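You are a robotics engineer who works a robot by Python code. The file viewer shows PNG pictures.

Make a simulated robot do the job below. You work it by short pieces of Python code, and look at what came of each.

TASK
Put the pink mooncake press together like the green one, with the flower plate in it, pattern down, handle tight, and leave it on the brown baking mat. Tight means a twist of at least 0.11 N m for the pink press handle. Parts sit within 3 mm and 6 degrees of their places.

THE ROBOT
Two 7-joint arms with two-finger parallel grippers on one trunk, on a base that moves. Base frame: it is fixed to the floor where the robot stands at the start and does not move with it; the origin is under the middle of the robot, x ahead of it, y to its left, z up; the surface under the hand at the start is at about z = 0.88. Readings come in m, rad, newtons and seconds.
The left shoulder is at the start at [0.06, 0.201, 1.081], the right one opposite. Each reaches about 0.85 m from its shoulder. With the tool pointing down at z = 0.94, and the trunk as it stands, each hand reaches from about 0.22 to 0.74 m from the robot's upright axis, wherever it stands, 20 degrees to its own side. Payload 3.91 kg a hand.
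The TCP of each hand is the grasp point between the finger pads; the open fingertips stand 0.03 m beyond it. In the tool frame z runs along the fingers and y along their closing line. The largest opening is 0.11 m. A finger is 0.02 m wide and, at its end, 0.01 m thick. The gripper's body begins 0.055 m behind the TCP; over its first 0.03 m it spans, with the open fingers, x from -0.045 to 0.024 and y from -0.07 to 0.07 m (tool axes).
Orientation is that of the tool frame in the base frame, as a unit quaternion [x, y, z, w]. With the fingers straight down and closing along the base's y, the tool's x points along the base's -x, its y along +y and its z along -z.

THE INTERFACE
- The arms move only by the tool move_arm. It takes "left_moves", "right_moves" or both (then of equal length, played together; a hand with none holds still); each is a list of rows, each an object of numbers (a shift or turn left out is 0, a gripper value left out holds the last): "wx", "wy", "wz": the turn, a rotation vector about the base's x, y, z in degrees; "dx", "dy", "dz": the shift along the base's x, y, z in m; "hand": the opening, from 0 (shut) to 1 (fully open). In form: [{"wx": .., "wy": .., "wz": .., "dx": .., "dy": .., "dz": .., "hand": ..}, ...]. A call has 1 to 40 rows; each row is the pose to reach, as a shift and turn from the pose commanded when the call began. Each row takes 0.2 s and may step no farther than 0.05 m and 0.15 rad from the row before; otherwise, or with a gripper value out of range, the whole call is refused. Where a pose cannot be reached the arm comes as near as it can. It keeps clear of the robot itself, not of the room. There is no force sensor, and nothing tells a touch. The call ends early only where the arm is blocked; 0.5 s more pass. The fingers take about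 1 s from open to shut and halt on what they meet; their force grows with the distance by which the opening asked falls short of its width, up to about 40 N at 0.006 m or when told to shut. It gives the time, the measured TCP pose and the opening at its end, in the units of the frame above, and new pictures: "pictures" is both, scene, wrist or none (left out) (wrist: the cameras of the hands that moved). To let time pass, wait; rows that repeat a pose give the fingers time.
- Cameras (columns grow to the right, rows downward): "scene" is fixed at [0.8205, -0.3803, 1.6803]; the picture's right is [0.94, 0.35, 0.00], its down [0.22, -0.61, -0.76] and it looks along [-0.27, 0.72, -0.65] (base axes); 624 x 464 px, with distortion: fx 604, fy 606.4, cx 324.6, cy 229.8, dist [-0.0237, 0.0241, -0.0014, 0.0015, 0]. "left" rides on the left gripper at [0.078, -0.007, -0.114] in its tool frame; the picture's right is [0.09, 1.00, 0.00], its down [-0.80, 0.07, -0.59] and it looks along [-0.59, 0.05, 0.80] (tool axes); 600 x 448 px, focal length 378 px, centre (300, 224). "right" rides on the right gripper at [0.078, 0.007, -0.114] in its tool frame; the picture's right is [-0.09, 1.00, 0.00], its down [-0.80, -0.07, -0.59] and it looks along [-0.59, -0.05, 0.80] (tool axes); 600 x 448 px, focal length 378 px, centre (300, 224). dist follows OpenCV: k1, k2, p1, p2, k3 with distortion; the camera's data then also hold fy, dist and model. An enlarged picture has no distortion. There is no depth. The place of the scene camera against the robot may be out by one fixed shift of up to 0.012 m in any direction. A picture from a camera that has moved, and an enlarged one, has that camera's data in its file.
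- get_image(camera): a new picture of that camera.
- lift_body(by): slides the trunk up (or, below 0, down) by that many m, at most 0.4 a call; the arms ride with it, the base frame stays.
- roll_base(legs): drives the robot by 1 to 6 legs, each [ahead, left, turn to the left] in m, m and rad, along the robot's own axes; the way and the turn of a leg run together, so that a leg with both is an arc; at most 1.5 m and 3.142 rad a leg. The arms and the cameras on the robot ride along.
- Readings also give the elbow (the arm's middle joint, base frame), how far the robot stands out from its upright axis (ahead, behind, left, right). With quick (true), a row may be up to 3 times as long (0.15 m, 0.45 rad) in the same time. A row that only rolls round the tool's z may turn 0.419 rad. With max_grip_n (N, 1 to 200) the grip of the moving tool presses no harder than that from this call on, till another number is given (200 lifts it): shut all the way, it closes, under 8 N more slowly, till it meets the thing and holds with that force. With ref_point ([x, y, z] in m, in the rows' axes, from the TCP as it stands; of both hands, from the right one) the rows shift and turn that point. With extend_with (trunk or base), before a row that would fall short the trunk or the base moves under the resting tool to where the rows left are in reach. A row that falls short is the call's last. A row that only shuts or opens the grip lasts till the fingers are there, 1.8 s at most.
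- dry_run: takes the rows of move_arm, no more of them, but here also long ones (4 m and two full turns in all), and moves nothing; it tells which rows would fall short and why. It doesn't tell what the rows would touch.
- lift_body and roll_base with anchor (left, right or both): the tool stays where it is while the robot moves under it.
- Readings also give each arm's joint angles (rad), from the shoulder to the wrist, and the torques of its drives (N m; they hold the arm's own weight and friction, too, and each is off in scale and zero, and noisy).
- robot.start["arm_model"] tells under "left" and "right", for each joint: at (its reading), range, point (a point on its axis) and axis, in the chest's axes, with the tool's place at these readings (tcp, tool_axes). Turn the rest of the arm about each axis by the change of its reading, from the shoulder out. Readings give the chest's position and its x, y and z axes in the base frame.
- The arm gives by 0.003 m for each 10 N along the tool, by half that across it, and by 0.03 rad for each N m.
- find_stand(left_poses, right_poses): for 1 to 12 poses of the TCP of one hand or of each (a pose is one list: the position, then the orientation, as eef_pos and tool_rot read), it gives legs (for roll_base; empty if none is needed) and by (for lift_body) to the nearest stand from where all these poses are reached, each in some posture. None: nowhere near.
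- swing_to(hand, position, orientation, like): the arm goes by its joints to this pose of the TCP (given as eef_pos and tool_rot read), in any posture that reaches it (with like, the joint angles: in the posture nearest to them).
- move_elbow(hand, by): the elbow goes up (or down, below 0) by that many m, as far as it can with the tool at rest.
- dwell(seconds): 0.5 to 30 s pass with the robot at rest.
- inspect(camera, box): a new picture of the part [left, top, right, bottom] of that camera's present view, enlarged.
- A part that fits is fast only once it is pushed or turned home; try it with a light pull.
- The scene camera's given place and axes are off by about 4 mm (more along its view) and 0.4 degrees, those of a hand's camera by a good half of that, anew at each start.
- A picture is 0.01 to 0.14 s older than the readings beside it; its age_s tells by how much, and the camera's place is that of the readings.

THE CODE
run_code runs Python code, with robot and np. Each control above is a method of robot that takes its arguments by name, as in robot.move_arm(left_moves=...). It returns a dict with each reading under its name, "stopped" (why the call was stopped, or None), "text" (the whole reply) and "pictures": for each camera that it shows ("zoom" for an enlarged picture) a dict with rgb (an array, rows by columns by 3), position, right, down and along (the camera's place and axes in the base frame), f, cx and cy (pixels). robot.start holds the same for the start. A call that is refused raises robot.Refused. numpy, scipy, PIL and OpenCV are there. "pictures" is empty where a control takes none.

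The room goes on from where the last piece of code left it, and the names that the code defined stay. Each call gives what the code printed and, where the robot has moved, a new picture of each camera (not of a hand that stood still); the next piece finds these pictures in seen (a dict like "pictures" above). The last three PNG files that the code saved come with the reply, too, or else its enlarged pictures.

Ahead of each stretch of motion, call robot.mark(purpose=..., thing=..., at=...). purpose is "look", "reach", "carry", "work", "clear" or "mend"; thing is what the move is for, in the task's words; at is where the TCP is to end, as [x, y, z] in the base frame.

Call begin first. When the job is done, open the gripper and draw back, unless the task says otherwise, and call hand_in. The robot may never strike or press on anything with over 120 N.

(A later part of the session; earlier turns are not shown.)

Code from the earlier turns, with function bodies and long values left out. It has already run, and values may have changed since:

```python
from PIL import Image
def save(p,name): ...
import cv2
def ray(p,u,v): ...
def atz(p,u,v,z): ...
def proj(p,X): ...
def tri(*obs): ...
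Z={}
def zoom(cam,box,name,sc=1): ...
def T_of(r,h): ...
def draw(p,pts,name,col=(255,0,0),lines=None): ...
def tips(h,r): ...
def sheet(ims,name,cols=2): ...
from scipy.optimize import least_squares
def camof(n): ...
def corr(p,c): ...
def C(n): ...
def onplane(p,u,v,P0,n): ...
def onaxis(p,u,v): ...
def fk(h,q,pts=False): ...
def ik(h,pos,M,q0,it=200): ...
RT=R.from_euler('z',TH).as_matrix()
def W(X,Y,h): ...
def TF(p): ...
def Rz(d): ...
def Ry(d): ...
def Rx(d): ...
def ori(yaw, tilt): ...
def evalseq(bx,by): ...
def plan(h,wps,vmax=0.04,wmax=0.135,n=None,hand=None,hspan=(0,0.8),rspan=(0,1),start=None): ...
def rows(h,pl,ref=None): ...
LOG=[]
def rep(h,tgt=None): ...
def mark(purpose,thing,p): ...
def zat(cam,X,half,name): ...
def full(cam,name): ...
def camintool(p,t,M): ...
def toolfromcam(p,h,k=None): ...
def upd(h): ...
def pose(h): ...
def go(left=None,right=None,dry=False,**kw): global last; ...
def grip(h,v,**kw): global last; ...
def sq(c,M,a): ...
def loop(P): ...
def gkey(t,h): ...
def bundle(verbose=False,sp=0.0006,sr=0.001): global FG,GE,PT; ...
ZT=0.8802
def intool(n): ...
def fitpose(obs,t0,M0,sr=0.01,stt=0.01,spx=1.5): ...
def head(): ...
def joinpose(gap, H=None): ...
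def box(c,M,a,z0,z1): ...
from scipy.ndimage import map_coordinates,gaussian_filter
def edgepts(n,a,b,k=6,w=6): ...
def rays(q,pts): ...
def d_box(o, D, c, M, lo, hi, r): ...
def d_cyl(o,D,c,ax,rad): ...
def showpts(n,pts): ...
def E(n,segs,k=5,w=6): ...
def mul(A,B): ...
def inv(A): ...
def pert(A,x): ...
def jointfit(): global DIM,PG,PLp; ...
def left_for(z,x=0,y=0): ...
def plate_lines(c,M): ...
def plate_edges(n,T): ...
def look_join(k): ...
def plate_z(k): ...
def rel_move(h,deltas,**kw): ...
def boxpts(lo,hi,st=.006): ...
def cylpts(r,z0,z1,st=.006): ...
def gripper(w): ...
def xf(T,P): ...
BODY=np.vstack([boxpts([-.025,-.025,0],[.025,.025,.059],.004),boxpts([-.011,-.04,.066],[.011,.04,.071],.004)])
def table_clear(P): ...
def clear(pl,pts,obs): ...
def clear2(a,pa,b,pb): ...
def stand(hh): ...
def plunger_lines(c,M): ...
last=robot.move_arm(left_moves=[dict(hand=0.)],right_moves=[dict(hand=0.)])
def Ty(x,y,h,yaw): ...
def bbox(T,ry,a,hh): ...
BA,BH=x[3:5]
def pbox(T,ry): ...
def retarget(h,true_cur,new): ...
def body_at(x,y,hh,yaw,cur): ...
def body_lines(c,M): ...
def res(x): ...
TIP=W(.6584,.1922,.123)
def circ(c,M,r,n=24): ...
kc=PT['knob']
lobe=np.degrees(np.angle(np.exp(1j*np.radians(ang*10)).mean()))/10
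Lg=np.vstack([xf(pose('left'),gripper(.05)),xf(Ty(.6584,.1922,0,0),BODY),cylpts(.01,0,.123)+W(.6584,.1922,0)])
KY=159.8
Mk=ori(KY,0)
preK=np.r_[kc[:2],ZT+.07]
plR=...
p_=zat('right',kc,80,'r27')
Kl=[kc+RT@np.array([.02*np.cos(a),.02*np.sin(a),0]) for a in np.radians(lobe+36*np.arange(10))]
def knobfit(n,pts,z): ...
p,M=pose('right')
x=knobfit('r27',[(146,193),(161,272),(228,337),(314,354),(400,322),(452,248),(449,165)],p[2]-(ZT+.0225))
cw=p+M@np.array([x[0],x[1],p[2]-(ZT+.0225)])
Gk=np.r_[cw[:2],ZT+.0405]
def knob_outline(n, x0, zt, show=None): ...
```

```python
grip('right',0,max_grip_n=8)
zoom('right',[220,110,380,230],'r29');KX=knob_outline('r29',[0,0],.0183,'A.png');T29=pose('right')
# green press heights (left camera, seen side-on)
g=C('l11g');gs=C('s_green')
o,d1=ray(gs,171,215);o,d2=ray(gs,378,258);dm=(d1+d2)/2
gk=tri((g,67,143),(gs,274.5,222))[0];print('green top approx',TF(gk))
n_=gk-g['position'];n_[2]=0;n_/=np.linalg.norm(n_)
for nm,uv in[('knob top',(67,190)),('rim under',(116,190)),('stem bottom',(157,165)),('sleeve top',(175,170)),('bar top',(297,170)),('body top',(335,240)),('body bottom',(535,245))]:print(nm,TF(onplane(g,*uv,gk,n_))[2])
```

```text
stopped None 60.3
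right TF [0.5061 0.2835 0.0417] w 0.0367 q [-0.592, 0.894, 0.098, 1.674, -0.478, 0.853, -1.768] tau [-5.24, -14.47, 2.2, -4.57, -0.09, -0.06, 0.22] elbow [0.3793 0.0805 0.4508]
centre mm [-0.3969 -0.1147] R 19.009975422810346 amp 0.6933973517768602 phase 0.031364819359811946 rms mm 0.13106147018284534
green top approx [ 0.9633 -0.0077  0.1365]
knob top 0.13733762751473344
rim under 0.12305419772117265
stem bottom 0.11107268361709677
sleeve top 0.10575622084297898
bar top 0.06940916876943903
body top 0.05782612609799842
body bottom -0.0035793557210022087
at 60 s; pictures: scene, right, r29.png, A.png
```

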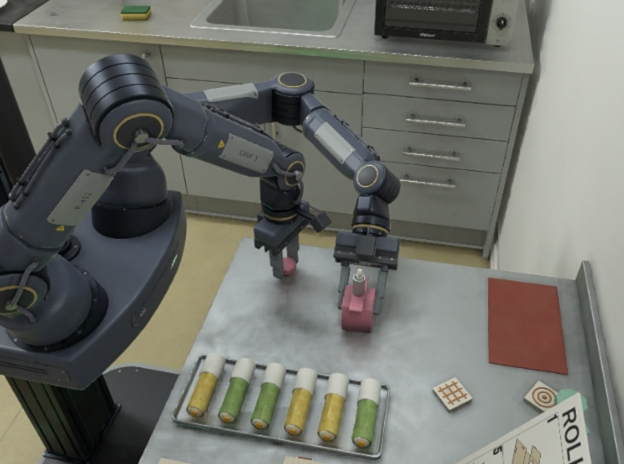

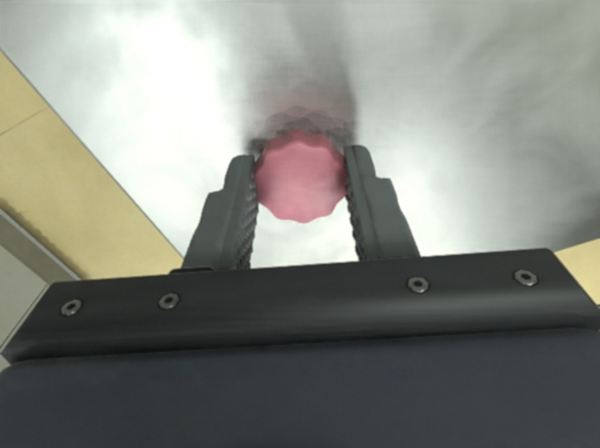

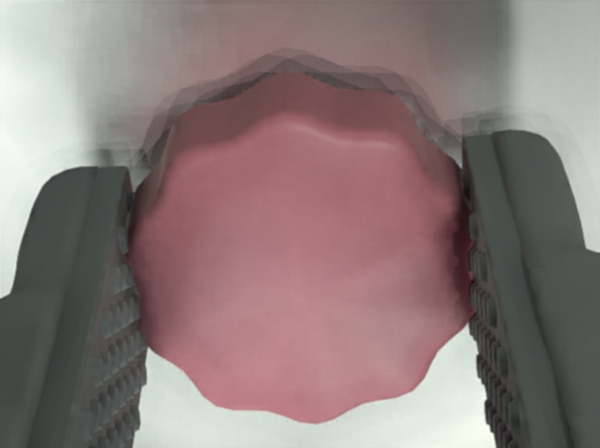

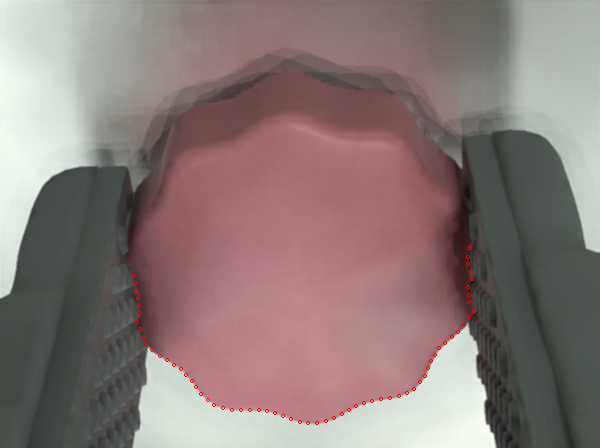

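```python
KB=np.array([-.0003,0,.041]);TIP=W(.6583,.1920,.1225)
tg=TIP+[0,0,.0035]-Mk@KB
p,M=pose('right')
plR=plan('right',[(W(.513,.274,.095),Mk),(W(.575,.225,.168),Mk),(W(.64,.198,.176),Mk),(tg,Mk)],vmax=.028)
KN=np.vstack([cylpts(.02,.018,.029,.004),cylpts(.009,.029,.041,.003)])
Lg=np.vstack([xf(pose('left'),gripper(.05)),xf(Ty(.6584,.1922,0,0),BODY),cylpts(.01,0,.105)+W(.6584,.1922,0),cylpts(.004,.1,.1225,.002)+W(.6584,.1922,0)])
print(clear(plR,np.vstack([gripper(.037),KN]),Lg))
mark('carry','pink press handle',tg)
go(right=plR)
zoom('scene',[325,235,395,310],'s30');zoom('right',[200,70,400,230],'r30')
t,M=pose('right')
def bar_lines(): return loop([W(.6584+x,.192+y,.071) for x,y in[(-.011,-.04),(-.011,.04),(.011,.04),(.011,-.04)]])+loop(sq(W(.6584,.192,BH),RT,BA))+circ(W(.6583,.192,.071),RT,.0102)
Ls=circ(t+M@KB,M,.009)+circ(t+M@(KB-[0,0,.0228]),M,.0198)+circ(TIP,RT,.003)+bar_lines()
sheet([draw(C(n),[],None,lines=Ls) for n in('s30','r30')],'A.png')
```

```text
(array([0.043, 0.052, 0.053, 0.042, 0.031, 0.028, 0.038, 0.032, 0.022,
       0.009, 0.006]), np.float64(0.0098))
rows 11 stopped None t 63.0
right TF [0.6604 0.1917 0.1653] w 0.0368 q [-0.347, 0.871, 0.147, 1.096, -0.428, 1.365, -2.217] tau [-6.51, -16.69, 2.54, -5.91, -0.08, -0.06, 0.22] elbow [0.4033 0.0224 0.4371] err mm [ 1.8468 -0.2072 -1.7272] deg [0.3383 0.5407 0.1131]
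at 63 s; pictures: scene, right, s30.png, r30.png, A.png
```

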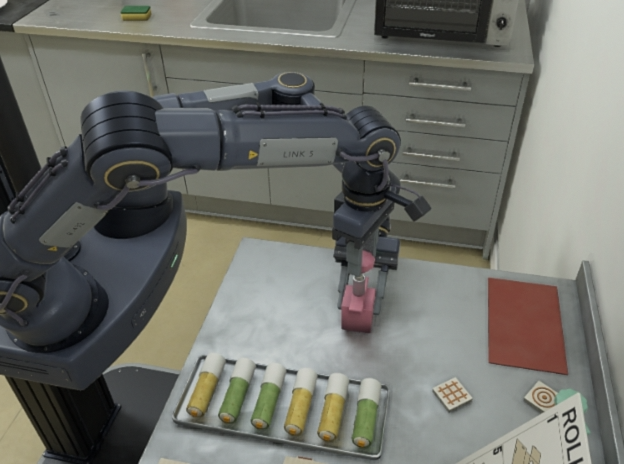

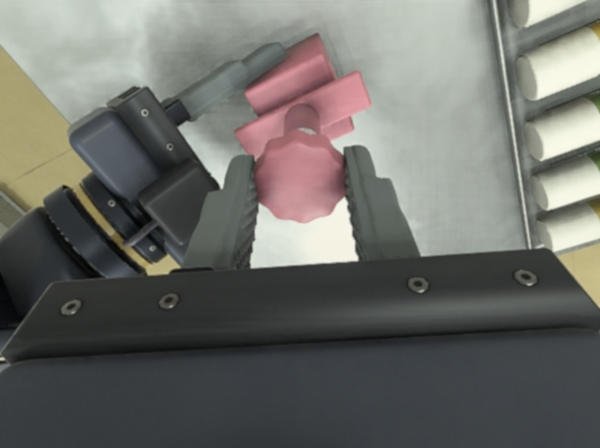

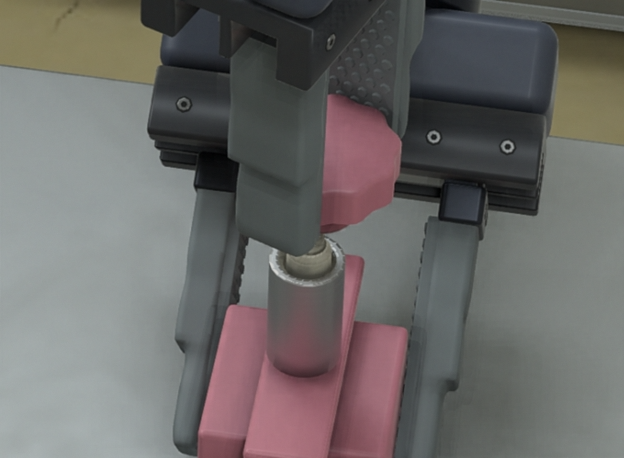

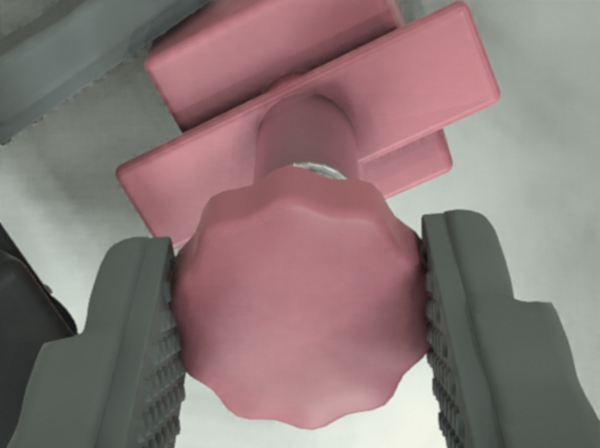

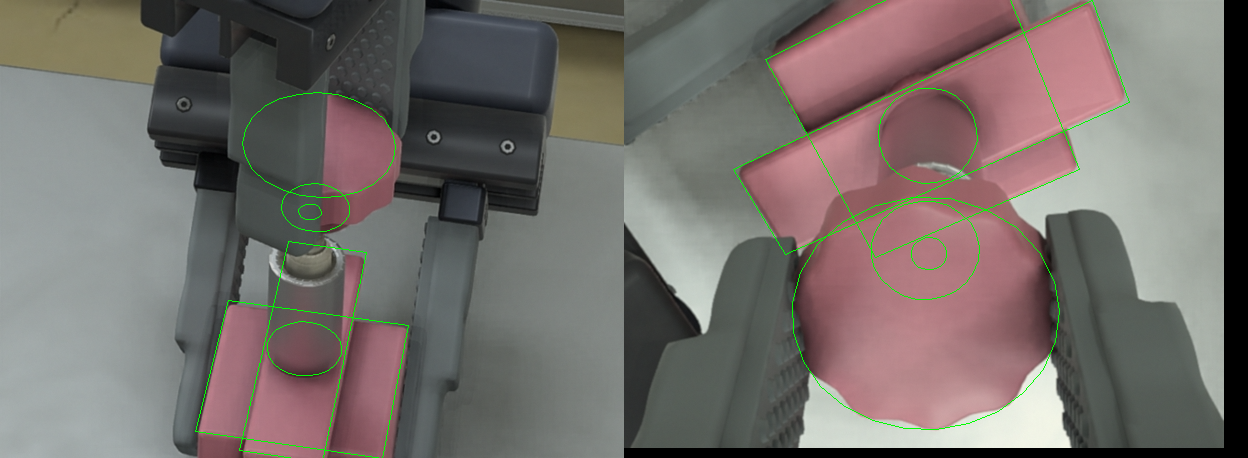

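```python
e_rb=E('r30',[((128,163),(225,115)),((415,20),(450,4)),((472,14),(497,88)),((488,105),(452,122)),((120,186),(148,228))],k=4,w=4)
e_rB=E('r30',[((446,138),(451,160)),((442,175),(395,195))],k=3,w=4)
e_sb=E('s27',[((250,402),(315,408)),((364,190),(356,238)),((350,175),(362,177))],k=4,w=3)
e_sB=E('s27',[((232,228),(258,232)),((362,247),(405,253)),((191,400),(190,450))],k=4,w=3)
e_sr=E('s27',[((293,140),(293,160)),((327,140),(326,160))],k=3,w=3)
e_ss=E('s27',[((265,195),(265,225)),((347,200),(345,225))],k=3,w=3)
sheet([showpts('r30',e_rb+e_rB),showpts('s27',e_sb+e_sB+e_sr+e_ss)],'A.png')
aa=np.radians(np.arange(0,360,1.));rr_=.0192+.0007*np.cos(10*aa)
def knobpts(T): return xf(T,np.vstack([np.c_[rr_*np.cos(aa)+KB[0],rr_*np.sin(aa),np.full(360,z)] for z in(.019,.028)]))
Tr0=pose('right');A1=rays(intool('r30'),e_rb);A2=rays(intool('r30'),e_rB);A3=rays(C('s27'),e_sb);A4=rays(C('s27'),e_sB);s30=C('s30')
def res(x):
    T=pert(Tr0,x[:6]);B=Ty(x[6],x[7],0,x[8]);Bt=mul(inv(T),B)
    bar=lambda T,ry:d_box(*ry,*T,[-x[9],-x[10],x[11]-.004],[x[9],x[10],x[11]],.0012)
    uv=proj(s30,knobpts(T))
    return np.r_[bar(Bt,A1)/.0001,bbox(Bt,A2,BA,BH)/.00015,bar(B,A3)/.0002,bbox(B,A4,BA,BH)/.0002,(uv[:,0].max()-401.3)/1,(uv[:,1].min()-94.5)/2,x[:3]/.001,x[3:6]/.003,(x[6:8]-[.6584,.192])/.0005,x[8]/.01,(x[9:12]-[.011,.04,.0705])/.0005]
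s=least_squares(res,np.r_[np.zeros(6),.6584,.192,0,.011,.04,.0705],x_scale=.001,loss='soft_l1');x=s.x;print(x*1000,s.cost)
TRc=pert(Tr0,x[:6]);BW=Ty(x[6],x[7],0,x[8]);BAR=x[9:12]
print('knob bottom',TF(TRc[0]+TRc[1]@KB),'axis',RT.T@TRc[1][:,2])
print('tip by scene',TF(atz(C('s27'),310,131,ZT+.1225)),TF(atz(C('s27'),306,179,ZT+.1052)))
```

```text
[  1.0106  -0.3884   0.2225  -1.5658   1.1239  -1.1383 658.6065 191.6834
   8.692   10.9091  40.0268  70.1773] 8.450059690791438
knob bottom [0.6606 0.1914 0.1245] axis [-0.0108  0.0045 -0.9999]
tip by scene [0.6585 0.1912 0.1225] [0.6579 0.1919 0.1052]
at 63 s; pictures: A.png
```

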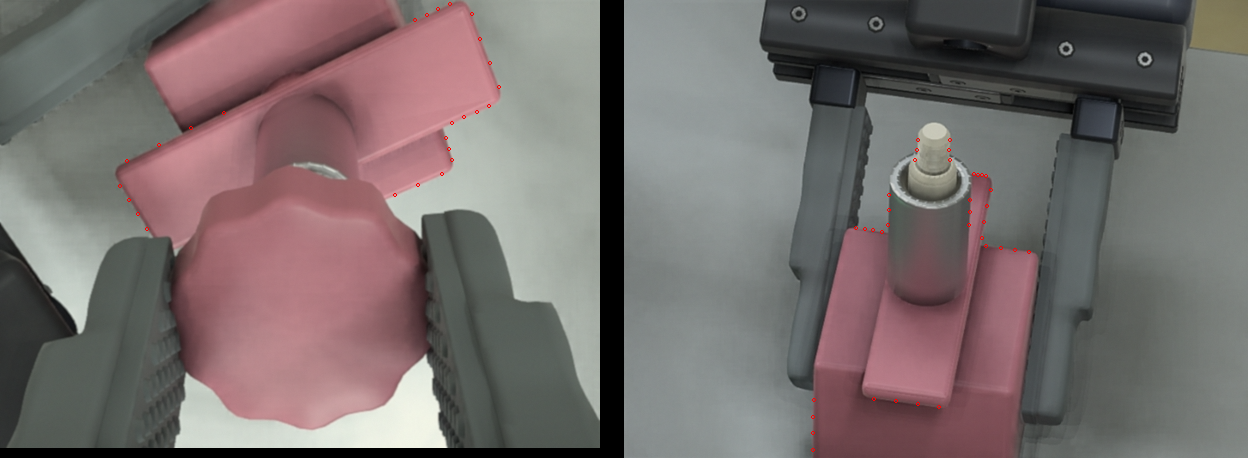

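```python
AX=W(.6585,.1917,0)
def knob_at(hh,yaw): M=ori(yaw,0);return (AX+[0,0,hh]-M@KB,M)
w1=retarget('right',TRc,knob_at(.1238,KY));w2=retarget('right',TRc,knob_at(.119,KY))
def force(h,r,base):
    q=np.array(r[h+'_joint angles']);p,M,P,A=fk(h,q,True);J=np.vstack([np.cross(A,p-P).T,A.T]);d=np.array(r[h+'_joint torques'])-np.array(base)
    w=1/np.array([.25,.35,.2,.2,.06,.08,.03]);Jt=J.T*w[:,None];reg=np.diag([1/30]*3+[1/.3]*3)
    return np.linalg.lstsq(np.vstack([Jt,reg]),np.r_[d*w,np.zeros(6)],rcond=None)[0]
base0=list(last['right_joint torques'])
mark('carry','pink press handle',w2[0])
go(right=[(*w1,None),(*w1,None),((w1[0]+w2[0])/2,w2[1],None),(*w2,None)])
print('F',force('right',last,base0));rep('left')
zoom('scene',[325,235,395,310],'s31');zoom('right',[200,70,400,230],'r31')
t,M=pose('right');Tk=knob_at(.119,KY)
Ls=circ(Tk[0]+Tk[1]@KB,M,.009)+circ(Tk[0]+Tk[1]@(KB-[0,0,.0228]),M,.0198)
sheet([draw(C('s31'),[],None,lines=Ls),draw(C('r31'),[],None,lines=bar_lines())],'A.png')
```

```text
rows 4 stopped None t 64.1
right TF [0.6581 0.1918 0.1601] w 0.0368 q [-0.351, 0.862, 0.143, 1.127, -0.438, 1.337, -2.203] tau [-5.81, -16.05, 2.62, -5.81, 0.02, -0.08, 0.15] elbow [0.4021 0.022  0.4396] err mm [ 0.2934 -0.3387  0.3578] deg [-0.2274 -0.0666 -0.0211]
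F [ 0.8164 -0.3222 -1.027   0.1886  0.2056  0.0711]
left TF [0.6578 0.2159 0.0388] w 0.0505 q [0.592, 1.414, 1.189, 1.407, -0.761, 0.866, -1.122] tau [-5.63, -14.54, 5.6, -0.27, 0.17, -0.13, -0.08] elbow [0.4398 0.6111 0.1881]
at 64 s; pictures: scene, right, s31.png, r31.png, A.png
```

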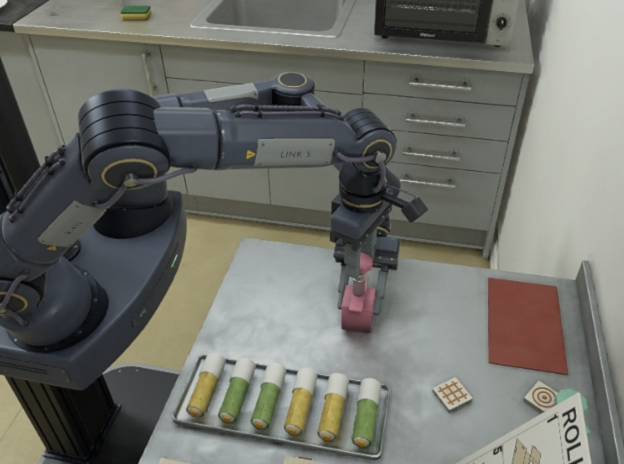

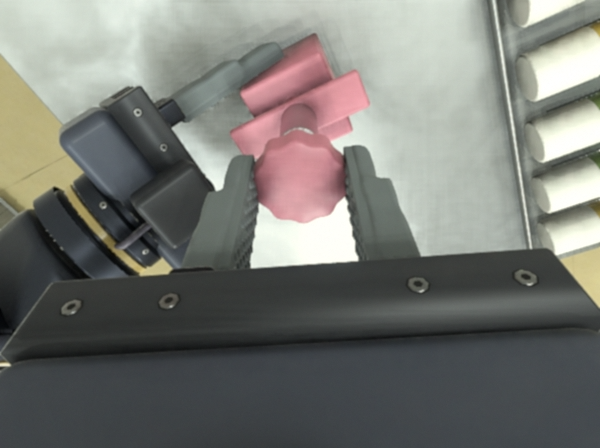

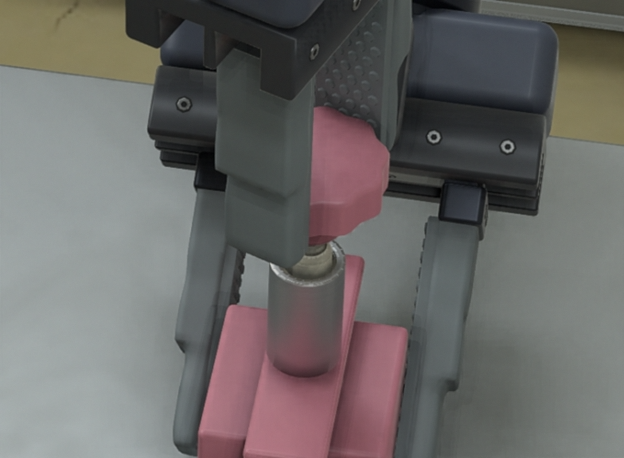

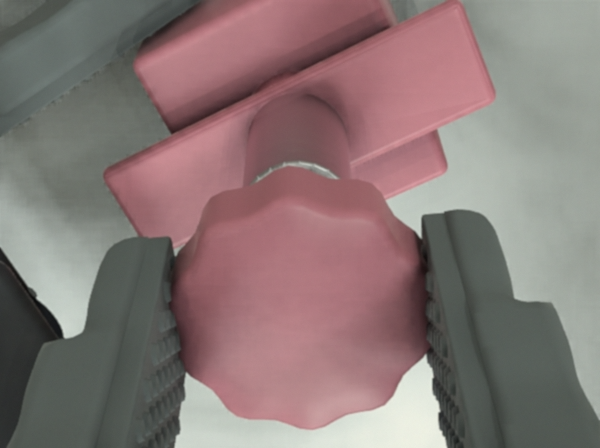

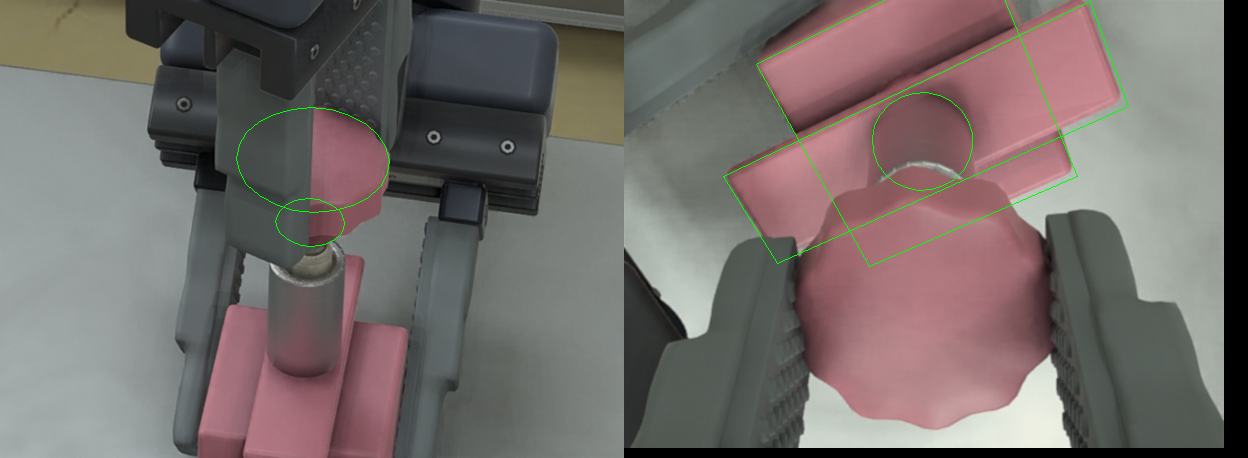

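```python
mark('work','pink press handle',pose('right')[0]-[0,0,.002])
go(right=rel_move('right',[np.array([0,0,-.002])]*2))
print('F',force('right',last,base0))
zoom('scene',[335,245,385,295],'s32');zoom('right',[200,70,400,230],'r32')
def imdiff(a,b,box):
    A=cv2.cvtColor(Z[a]['rgb'],cv2.COLOR_RGB2GRAY).astype(np.float32);B=cv2.cvtColor(Z[b]['rgb'],cv2.COLOR_RGB2GRAY).astype(np.float32)
    l,t,r,bb=box;m=cv2.matchTemplate(B,A[t:bb,l:r],cv2.TM_CCOEFF_NORMED);y,x=np.unravel_index(m.argmax(),m.shape);return x-l,y-t,m.max()
zoom('scene',[325,235,395,310],'s32b')
print(imdiff('s31','s32b',(225,170,300,240)),imdiff('s31','s32b',(320,130,385,235)),imdiff('r31','r32',(230,350,380,440)),imdiff('r31','r32',(400,0,510,120)))
print(proj(C('s31'),AX+[0,0,.14])-proj(C('s31'),AX+[0,0,.141]))
```

```text
rows 2 stopped None t 64.6
right TF [0.6567 0.1915 0.1567] w 0.0368 q [-0.351, 0.864, 0.143, 1.138, -0.44, 1.328, -2.199] tau [-5.88, -16.29, 2.45, -6.0, -0.07, -0.04, 0.21] elbow [0.4021 0.022  0.4396] err mm [-1.4565 -0.2595 -1.4526] deg [0.0029 0.0371 0.0617]
F [ 0.9658 -0.3775 -0.4988  0.0893  0.2075  0.0101]
(np.int64(-4), np.int64(7), np.float32(0.947203)) (np.int64(-4), np.int64(7), np.float32(0.9791921)) (np.int64(0), np.int64(0), np.float32(0.9991996)) (np.int64(2), np.int64(0), np.float32(0.97222394))
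[-0.1151  2.8096]
at 65 s; pictures: scene, right, s32.png, r32.png, s32b.png
```

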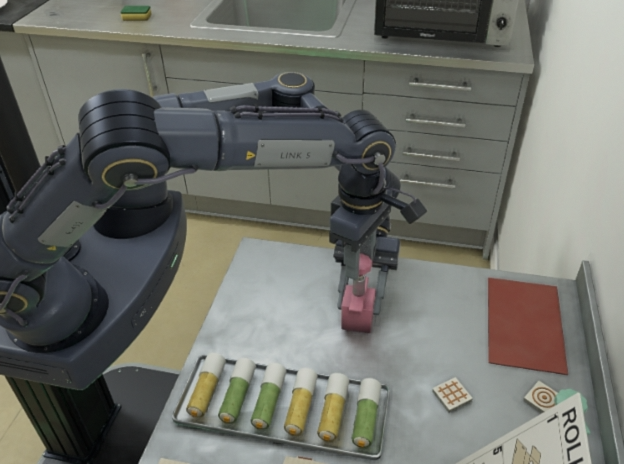

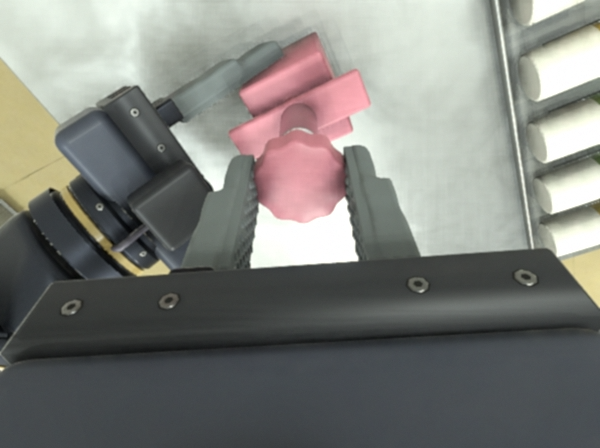

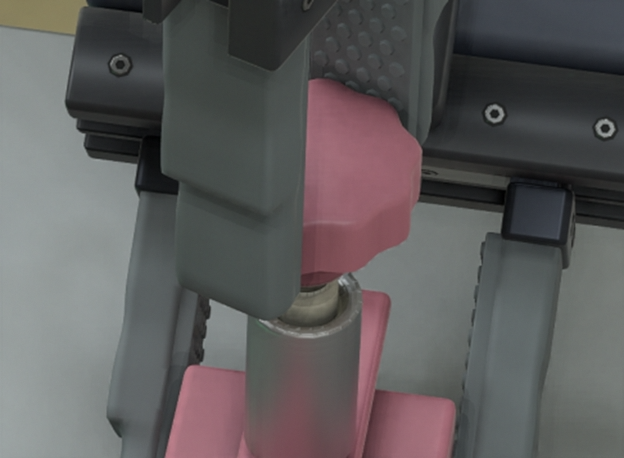

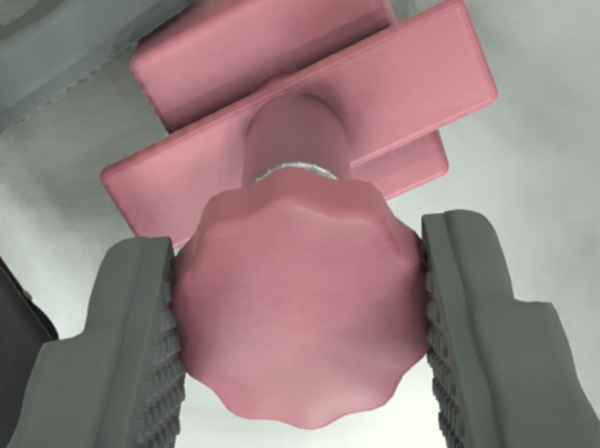

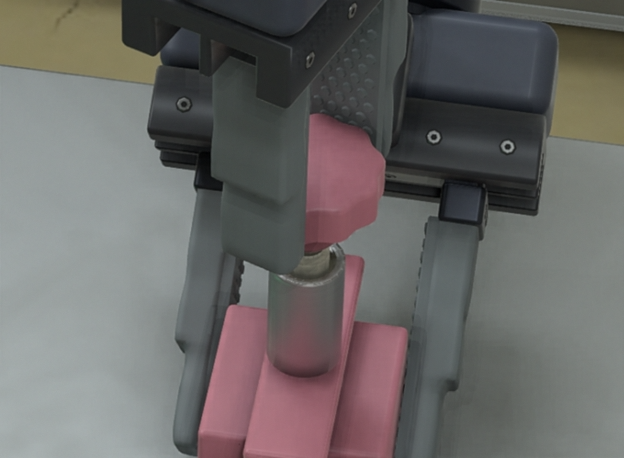

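```python
go(right=rel_move('right',[RT@np.array([.0008,0,-.0012]),RT@np.array([.0008,0,-.0025])]))
print('F',force('right',last,base0));rep('left')
zoom('right',[200,70,400,230],'r33');zoom('scene',[325,235,395,310],'s33')
print(imdiff('s31','s33',(225,170,300,240)),imdiff('s31','s33',(320,130,385,235)),imdiff('r31','r33',(230,350,380,440)))
```

```text
rows 2 stopped None t 65.2
right TF [0.6585 0.1906 0.1562] w 0.0368 q [-0.347, 0.867, 0.143, 1.134, -0.438, 1.326, -2.201] tau [-6.34, -15.27, 2.64, -5.37, -0.02, 0.0, 0.22] elbow [0.4019 0.0231 0.4371] err mm [ 1.0276 -0.9186  1.9934] deg [ 0.113  -0.0587 -0.1844]
F [ 0.2675  0.7805 -2.0209 -0.119   0.1259  0.001 ]
left TF [0.6578 0.2159 0.0388] w 0.0505 q [0.592, 1.414, 1.189, 1.407, -0.761, 0.866, -1.122] tau [-5.6, -14.33, 5.93, -0.3, 0.31, 0.08, -0.04] elbow [0.4398 0.6111 0.1881]
(np.int64(0), np.int64(11), np.float32(0.94143206)) (np.int64(0), np.int64(11), np.float32(0.9793915)) (np.int64(0), np.int64(0), np.float32(0.9981974))
at 65 s; pictures: scene, r33.png, s33.png
```

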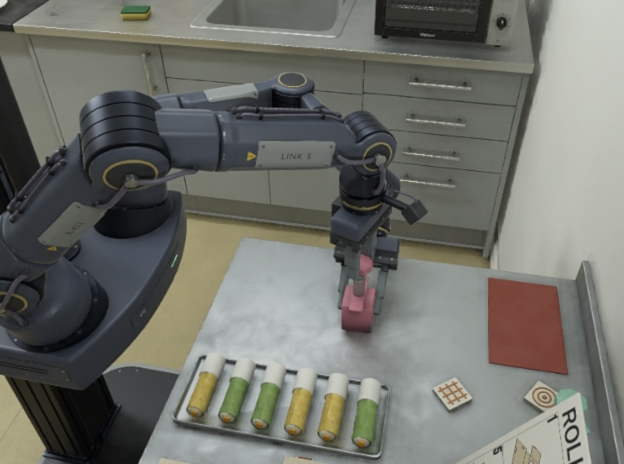

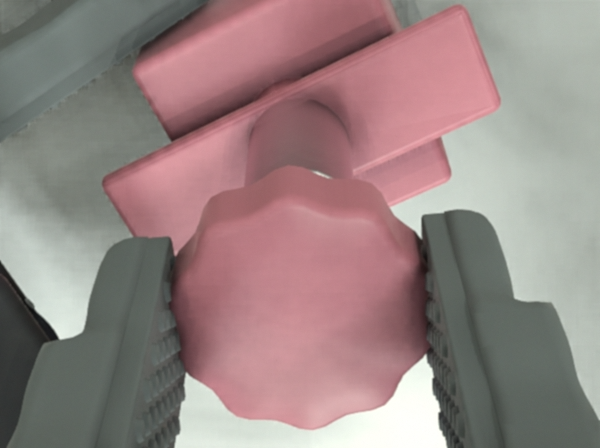

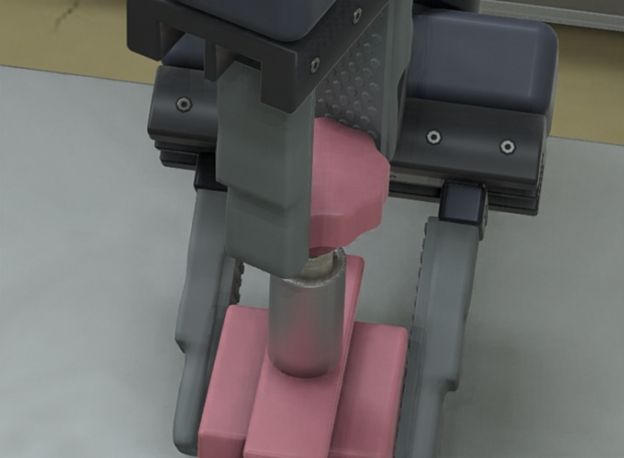

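```python
def turn(deg,dz=0.,step=21.,ease=True,dxy=(0,0),**kw):
    global last
    n=max(1,int(np.ceil(abs(deg)/step)));f=np.arange(1,n+1)/n
    if ease and n>3:
        w=np.ones(n+1);w[0]=w[-1]=.5;f=np.cumsum(w)/w.sum()
    d=RT@np.array([dxy[0],dxy[1],0])
    rws=[dict(wz=float(deg*x),dz=float(dz*x),dx=float(d[0]*x),dy=float(d[1]*x)) for x in f]
    last=robot.move_arm(right_moves=rws,**kw);LOG.append(last);upd('right');upd('left');print('rows',len(rws),'stopped',last['stopped'],'t',last['time_s']);rep('right');rep('left')
    M=RT.T@pose('right')[1];print('yaw',np.degrees(np.arctan2(-M[1,0],-M[0,0])),'axis',M[:,2])
mark('work','pink press handle',pose('right')[0]-[0,0,.0013])
try: turn(-288,-.0013)
except robot.Refused as e: print('refused',e)
```

```text
rows 15 stopped None t 68.6
right TF [0.6574 0.19   0.1559] w 0.0368 q [-0.857, 1.045, -0.942, 1.136, 0.456, 1.328, 2.321] tau [-6.0, -13.89, -2.59, -5.62, 0.1, 0.09, 0.15] elbow [0.3516 0.1652 0.4372]
left TF [0.6576 0.2157 0.0388] w 0.0505 q [0.59, 1.412, 1.19, 1.407, -0.761, 0.867, -1.121] tau [-5.42, -14.98, 5.6, -0.21, 0.18, -0.19, -0.06] elbow [0.4398 0.6111 0.1881]
yaw -128.59095934260506 axis [ 0.0027  0.0064 -1.    ]
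at 69 s; pictures: scene, right
```

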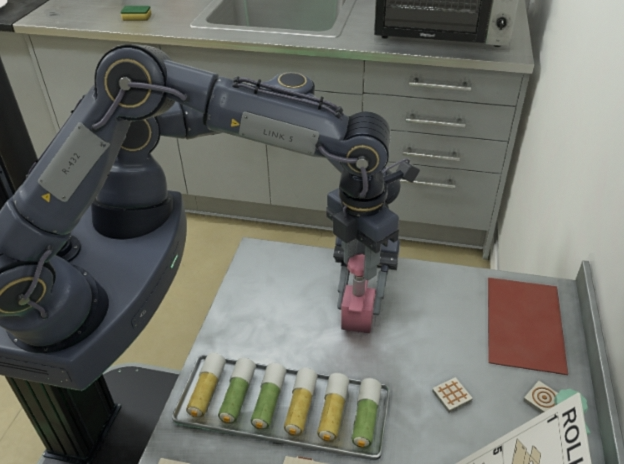

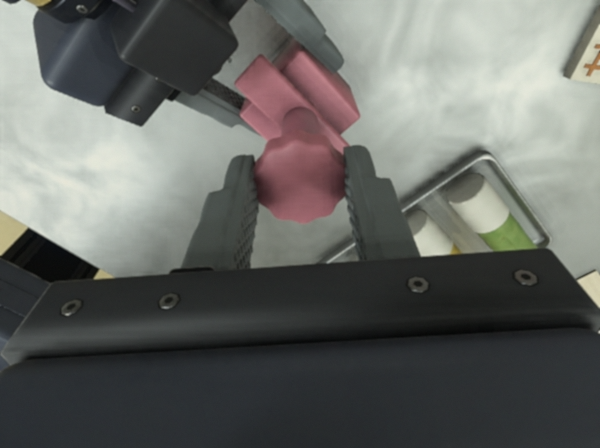

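```python
zoom('right',[200,70,400,230],'r34');zoom('scene',[335,245,385,295],'s34');zoom('scene',[325,235,395,310],'s34b')
print(imdiff('r31','r34',(230,350,380,440)))
def hrings(n,hs):
    Ls=[]
    for hh,r in hs:Ls+=circ(AX+[0,0,hh],RT,r,36)
    return draw(C(n),[],None,lines=Ls)
sheet([hrings('s34',[(.1157,.009),(.1157+.0228,.0199),(.105,.0102)]),Image.fromarray(Z['s34']['rgb']),draw(C('r34'),[],None,lines=bar_lines()),hrings('s33',[(.1157,.009),(.1157+.0228,.0199),(.105,.0102)])],'A.png')
```

```text
(np.int64(12), np.int64(-4), np.float32(0.8702626))
at 69 s; pictures: s34.png, s34b.png, A.png
```

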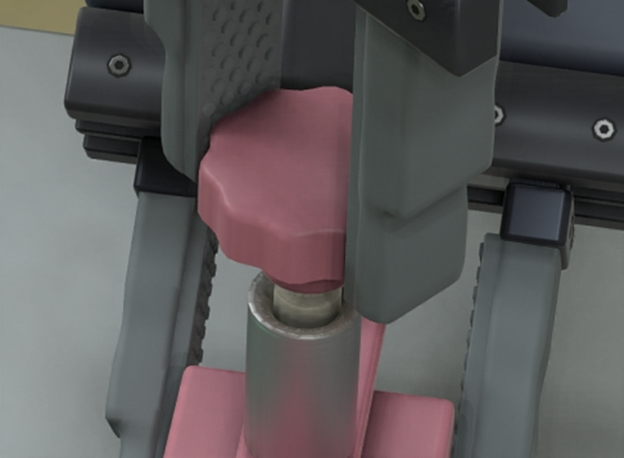

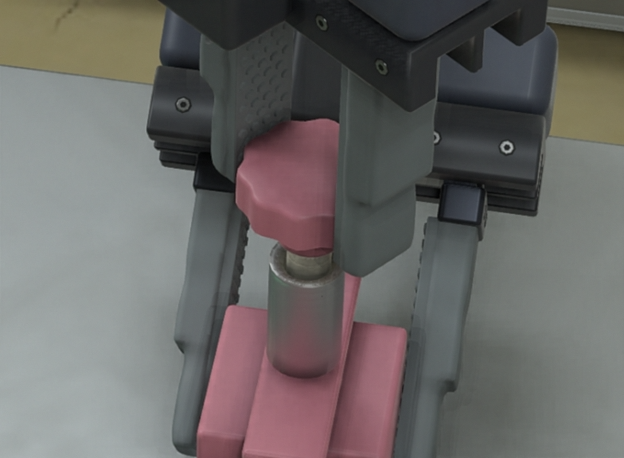

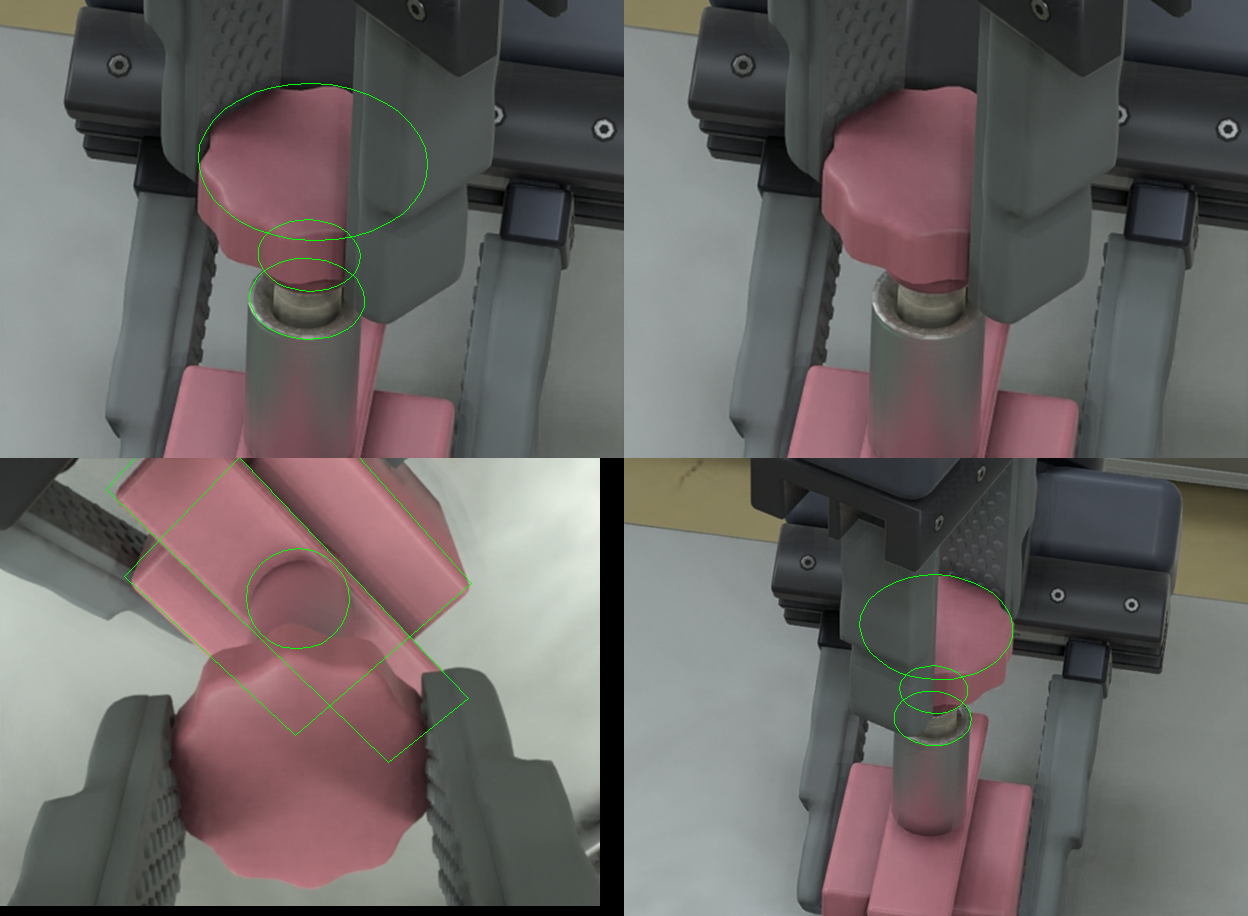

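```python
print(robot.dry_run(right_moves=[dict(wz=float(a)) for a in list(np.arange(18,325,18))+list(np.arange(306,-37,-18))])['text'])
```

```text
every row is in reach
at 69 s; pictures: scene
```

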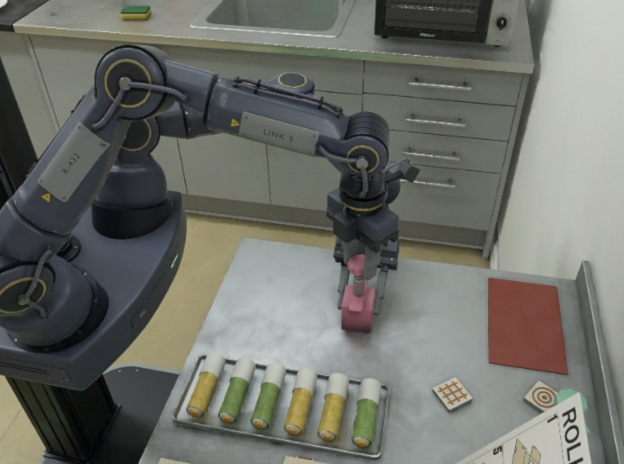

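```python
grip('right',.455)
turn(324,.001,step=23)
zoom('right',[200,70,400,230],'r35');zoom('scene',[335,245,385,295],'s35')
for z in(.017,.018,.019):knob_outline('r35',[0,0],z)
sheet([hrings('s35',[(.1153,.009),(.1153+.0228,.0199),(.105,.0102)]),draw(C('r35'),[],None,lines=bar_lines())],'A.png')
```

```text
stopped None 69.3
right TF [0.6583 0.1899 0.1554] w 0.0505 q [-0.853, 1.045, -0.939, 1.136, 0.452, 1.326, 2.314] tau [-5.88, -14.65, -2.69, -5.99, 0.0, -0.03, 0.16] elbow [0.3514 0.1637 0.4344]
rows 16 stopped None t 73.0
right TF [0.6579 0.1917 0.1553] w 0.0505 q [-0.288, 0.874, 0.264, 1.141, -0.532, 1.342, -2.78] tau [-6.02, -15.39, 2.8, -5.68, 0.08, -0.08, 0.19] elbow [0.408  0.0099 0.4287]
left TF [0.6576 0.2158 0.0388] w 0.0505 q [0.592, 1.414, 1.19, 1.407, -0.761, 0.867, -1.121] tau [-5.89, -14.37, 5.59, -0.68, 0.19, -0.09, -0.03] elbow [0.4398 0.6111 0.1881]
yaw -164.07082795409653 axis [ 0.007   0.0008 -1.    ]
centre mm [0.2038 0.2529] R 18.949830044733936 amp 0.7128170149018435 phase 0.003122988862457987 rms mm 0.06564795080625302
centre mm [-0.3958  0.2026] R 19.087246160483968 amp 0.7141865417555623 phase -0.00048175401717642785 rms mm 0.07507020863771578
centre mm [-0.9932  0.1554] R 19.22165201146717 amp 0.718818065866133 phase 0.0007382136119922222 rms mm 0.07093108483317703
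at 73 s; pictures: scene, right, r35.png, s35.png, A.png
```

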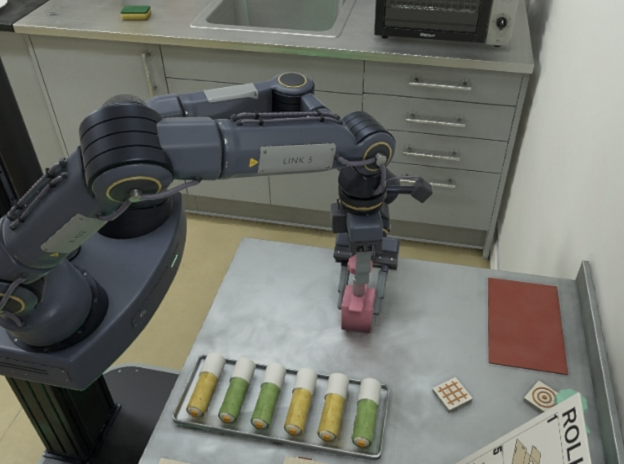

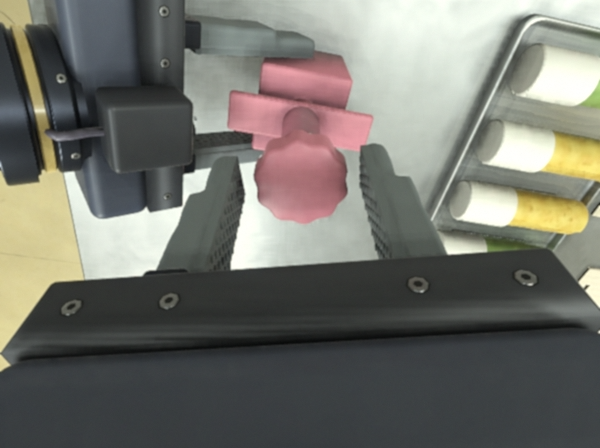

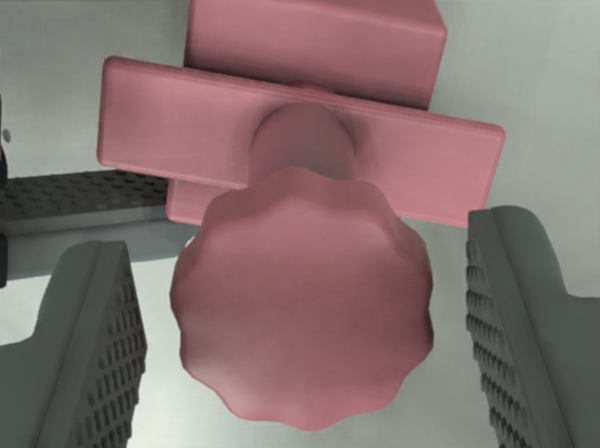

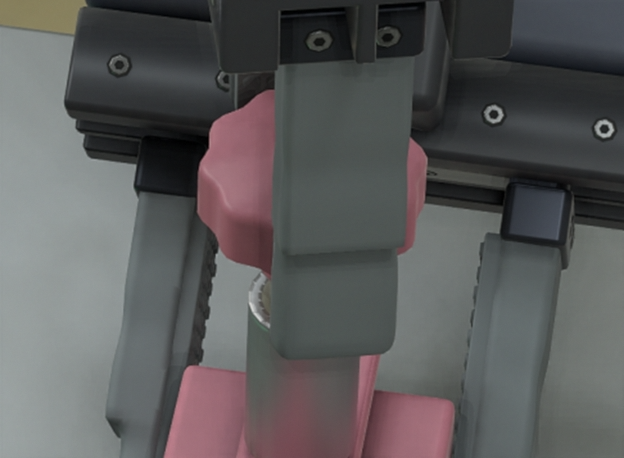

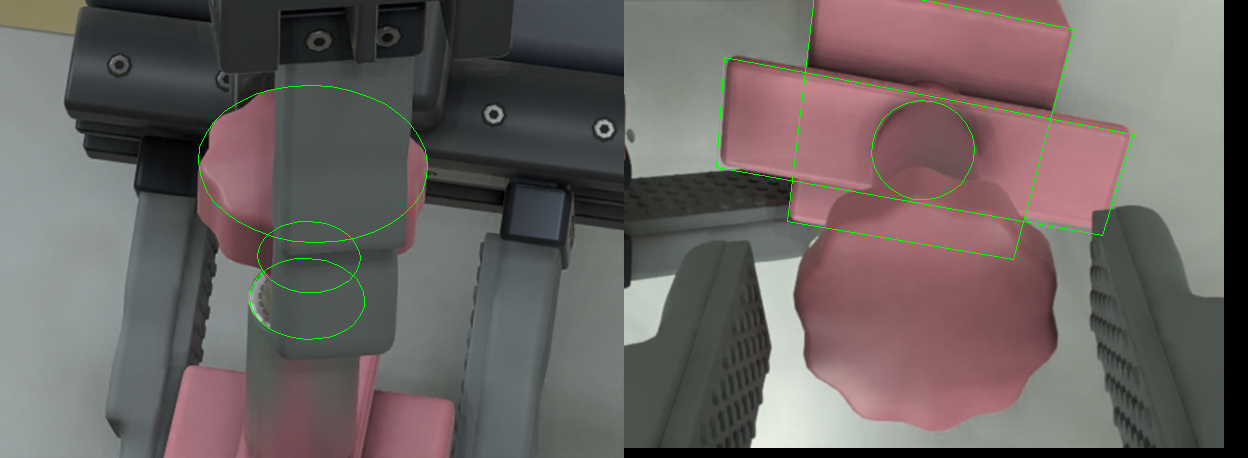

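```python
grip('right',0);base1=list(last['right_joint torques'])
def stroke(deg,dz,pre=0.,step=22.):
    global last
    n=int(np.ceil(abs(deg)/step));w=np.ones(n+1);w[0]=w[-1]=.5;f=np.cumsum(w)/w.sum()
    rws=[dict(wz=float(deg*x),dz=float(dz*x+pre*min(1,(i+1)/2))) for i,x in enumerate(f)]
    last=robot.move_arm(right_moves=rws);LOG.append(last);upd('right');upd('left');print('rows',len(rws),'stopped',last['stopped'],'t',last['time_s']);rep('right');rep('left')
mark('work','pink press handle',pose('right')[0]-[0,0,.0015])
stroke(-360,-.0015,-.001)
zoom('right',[200,70,400,230],'r36');zoom('scene',[335,245,385,295],'s36')
knob_outline('r36',[0,0],.0177)
print(imdiff('s35','s36',(190,130,250,265)),imdiff('s35','s36',(280,230,400,370)),proj(C('s35'),AX+[0,0,.14])-proj(C('s35'),AX+[0,0,.141]))
sheet([hrings('s36',[(.1153,.009),(.1153+.0228,.0199),(.105,.0102)]),draw(C('r36'),[],None,lines=bar_lines())],'A.png')
```

```text
stopped None 74.7
right TF [0.6575 0.192  0.1557] w 0.0367 q [-0.288, 0.876, 0.264, 1.136, -0.531, 1.349, -2.78] tau [-5.48, -14.92, 3.07, -5.93, -0.06, -0.04, 0.16] elbow [0.4074 0.0081 0.4279]
rows 18 stopped None t 78.8
right TF [0.6576 0.192  0.1538] w 0.0367 q [-0.908, 1.105, -1.082, 1.147, 0.581, 1.351, 2.885] tau [-5.36, -13.3, -2.45, -4.46, 0.17, 0.18, 0.21] elbow [0.3447 0.189  0.4223]
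left TF [0.6576 0.2158 0.0388] w 0.0505 q [0.59, 1.412, 1.19, 1.405, -0.759, 0.869, -1.121] tau [-5.79, -15.2, 5.5, -0.15, 0.15, -0.13, 0.01] elbow [0.4398 0.6111 0.1881]
centre mm [-0.2606 -0.0722] R 18.805976290022684 amp 0.6800904687664769 phase 0.014737670052902274 rms mm 0.12065489316886388
(np.int64(-2), np.int64(3), np.float32(0.98041034)) (np.int64(-6), np.int64(-25), np.float32(0.80660266)) [-0.1725  4.212 ]
at 79 s; pictures: scene, right, r36.png, s36.png, A.png
```

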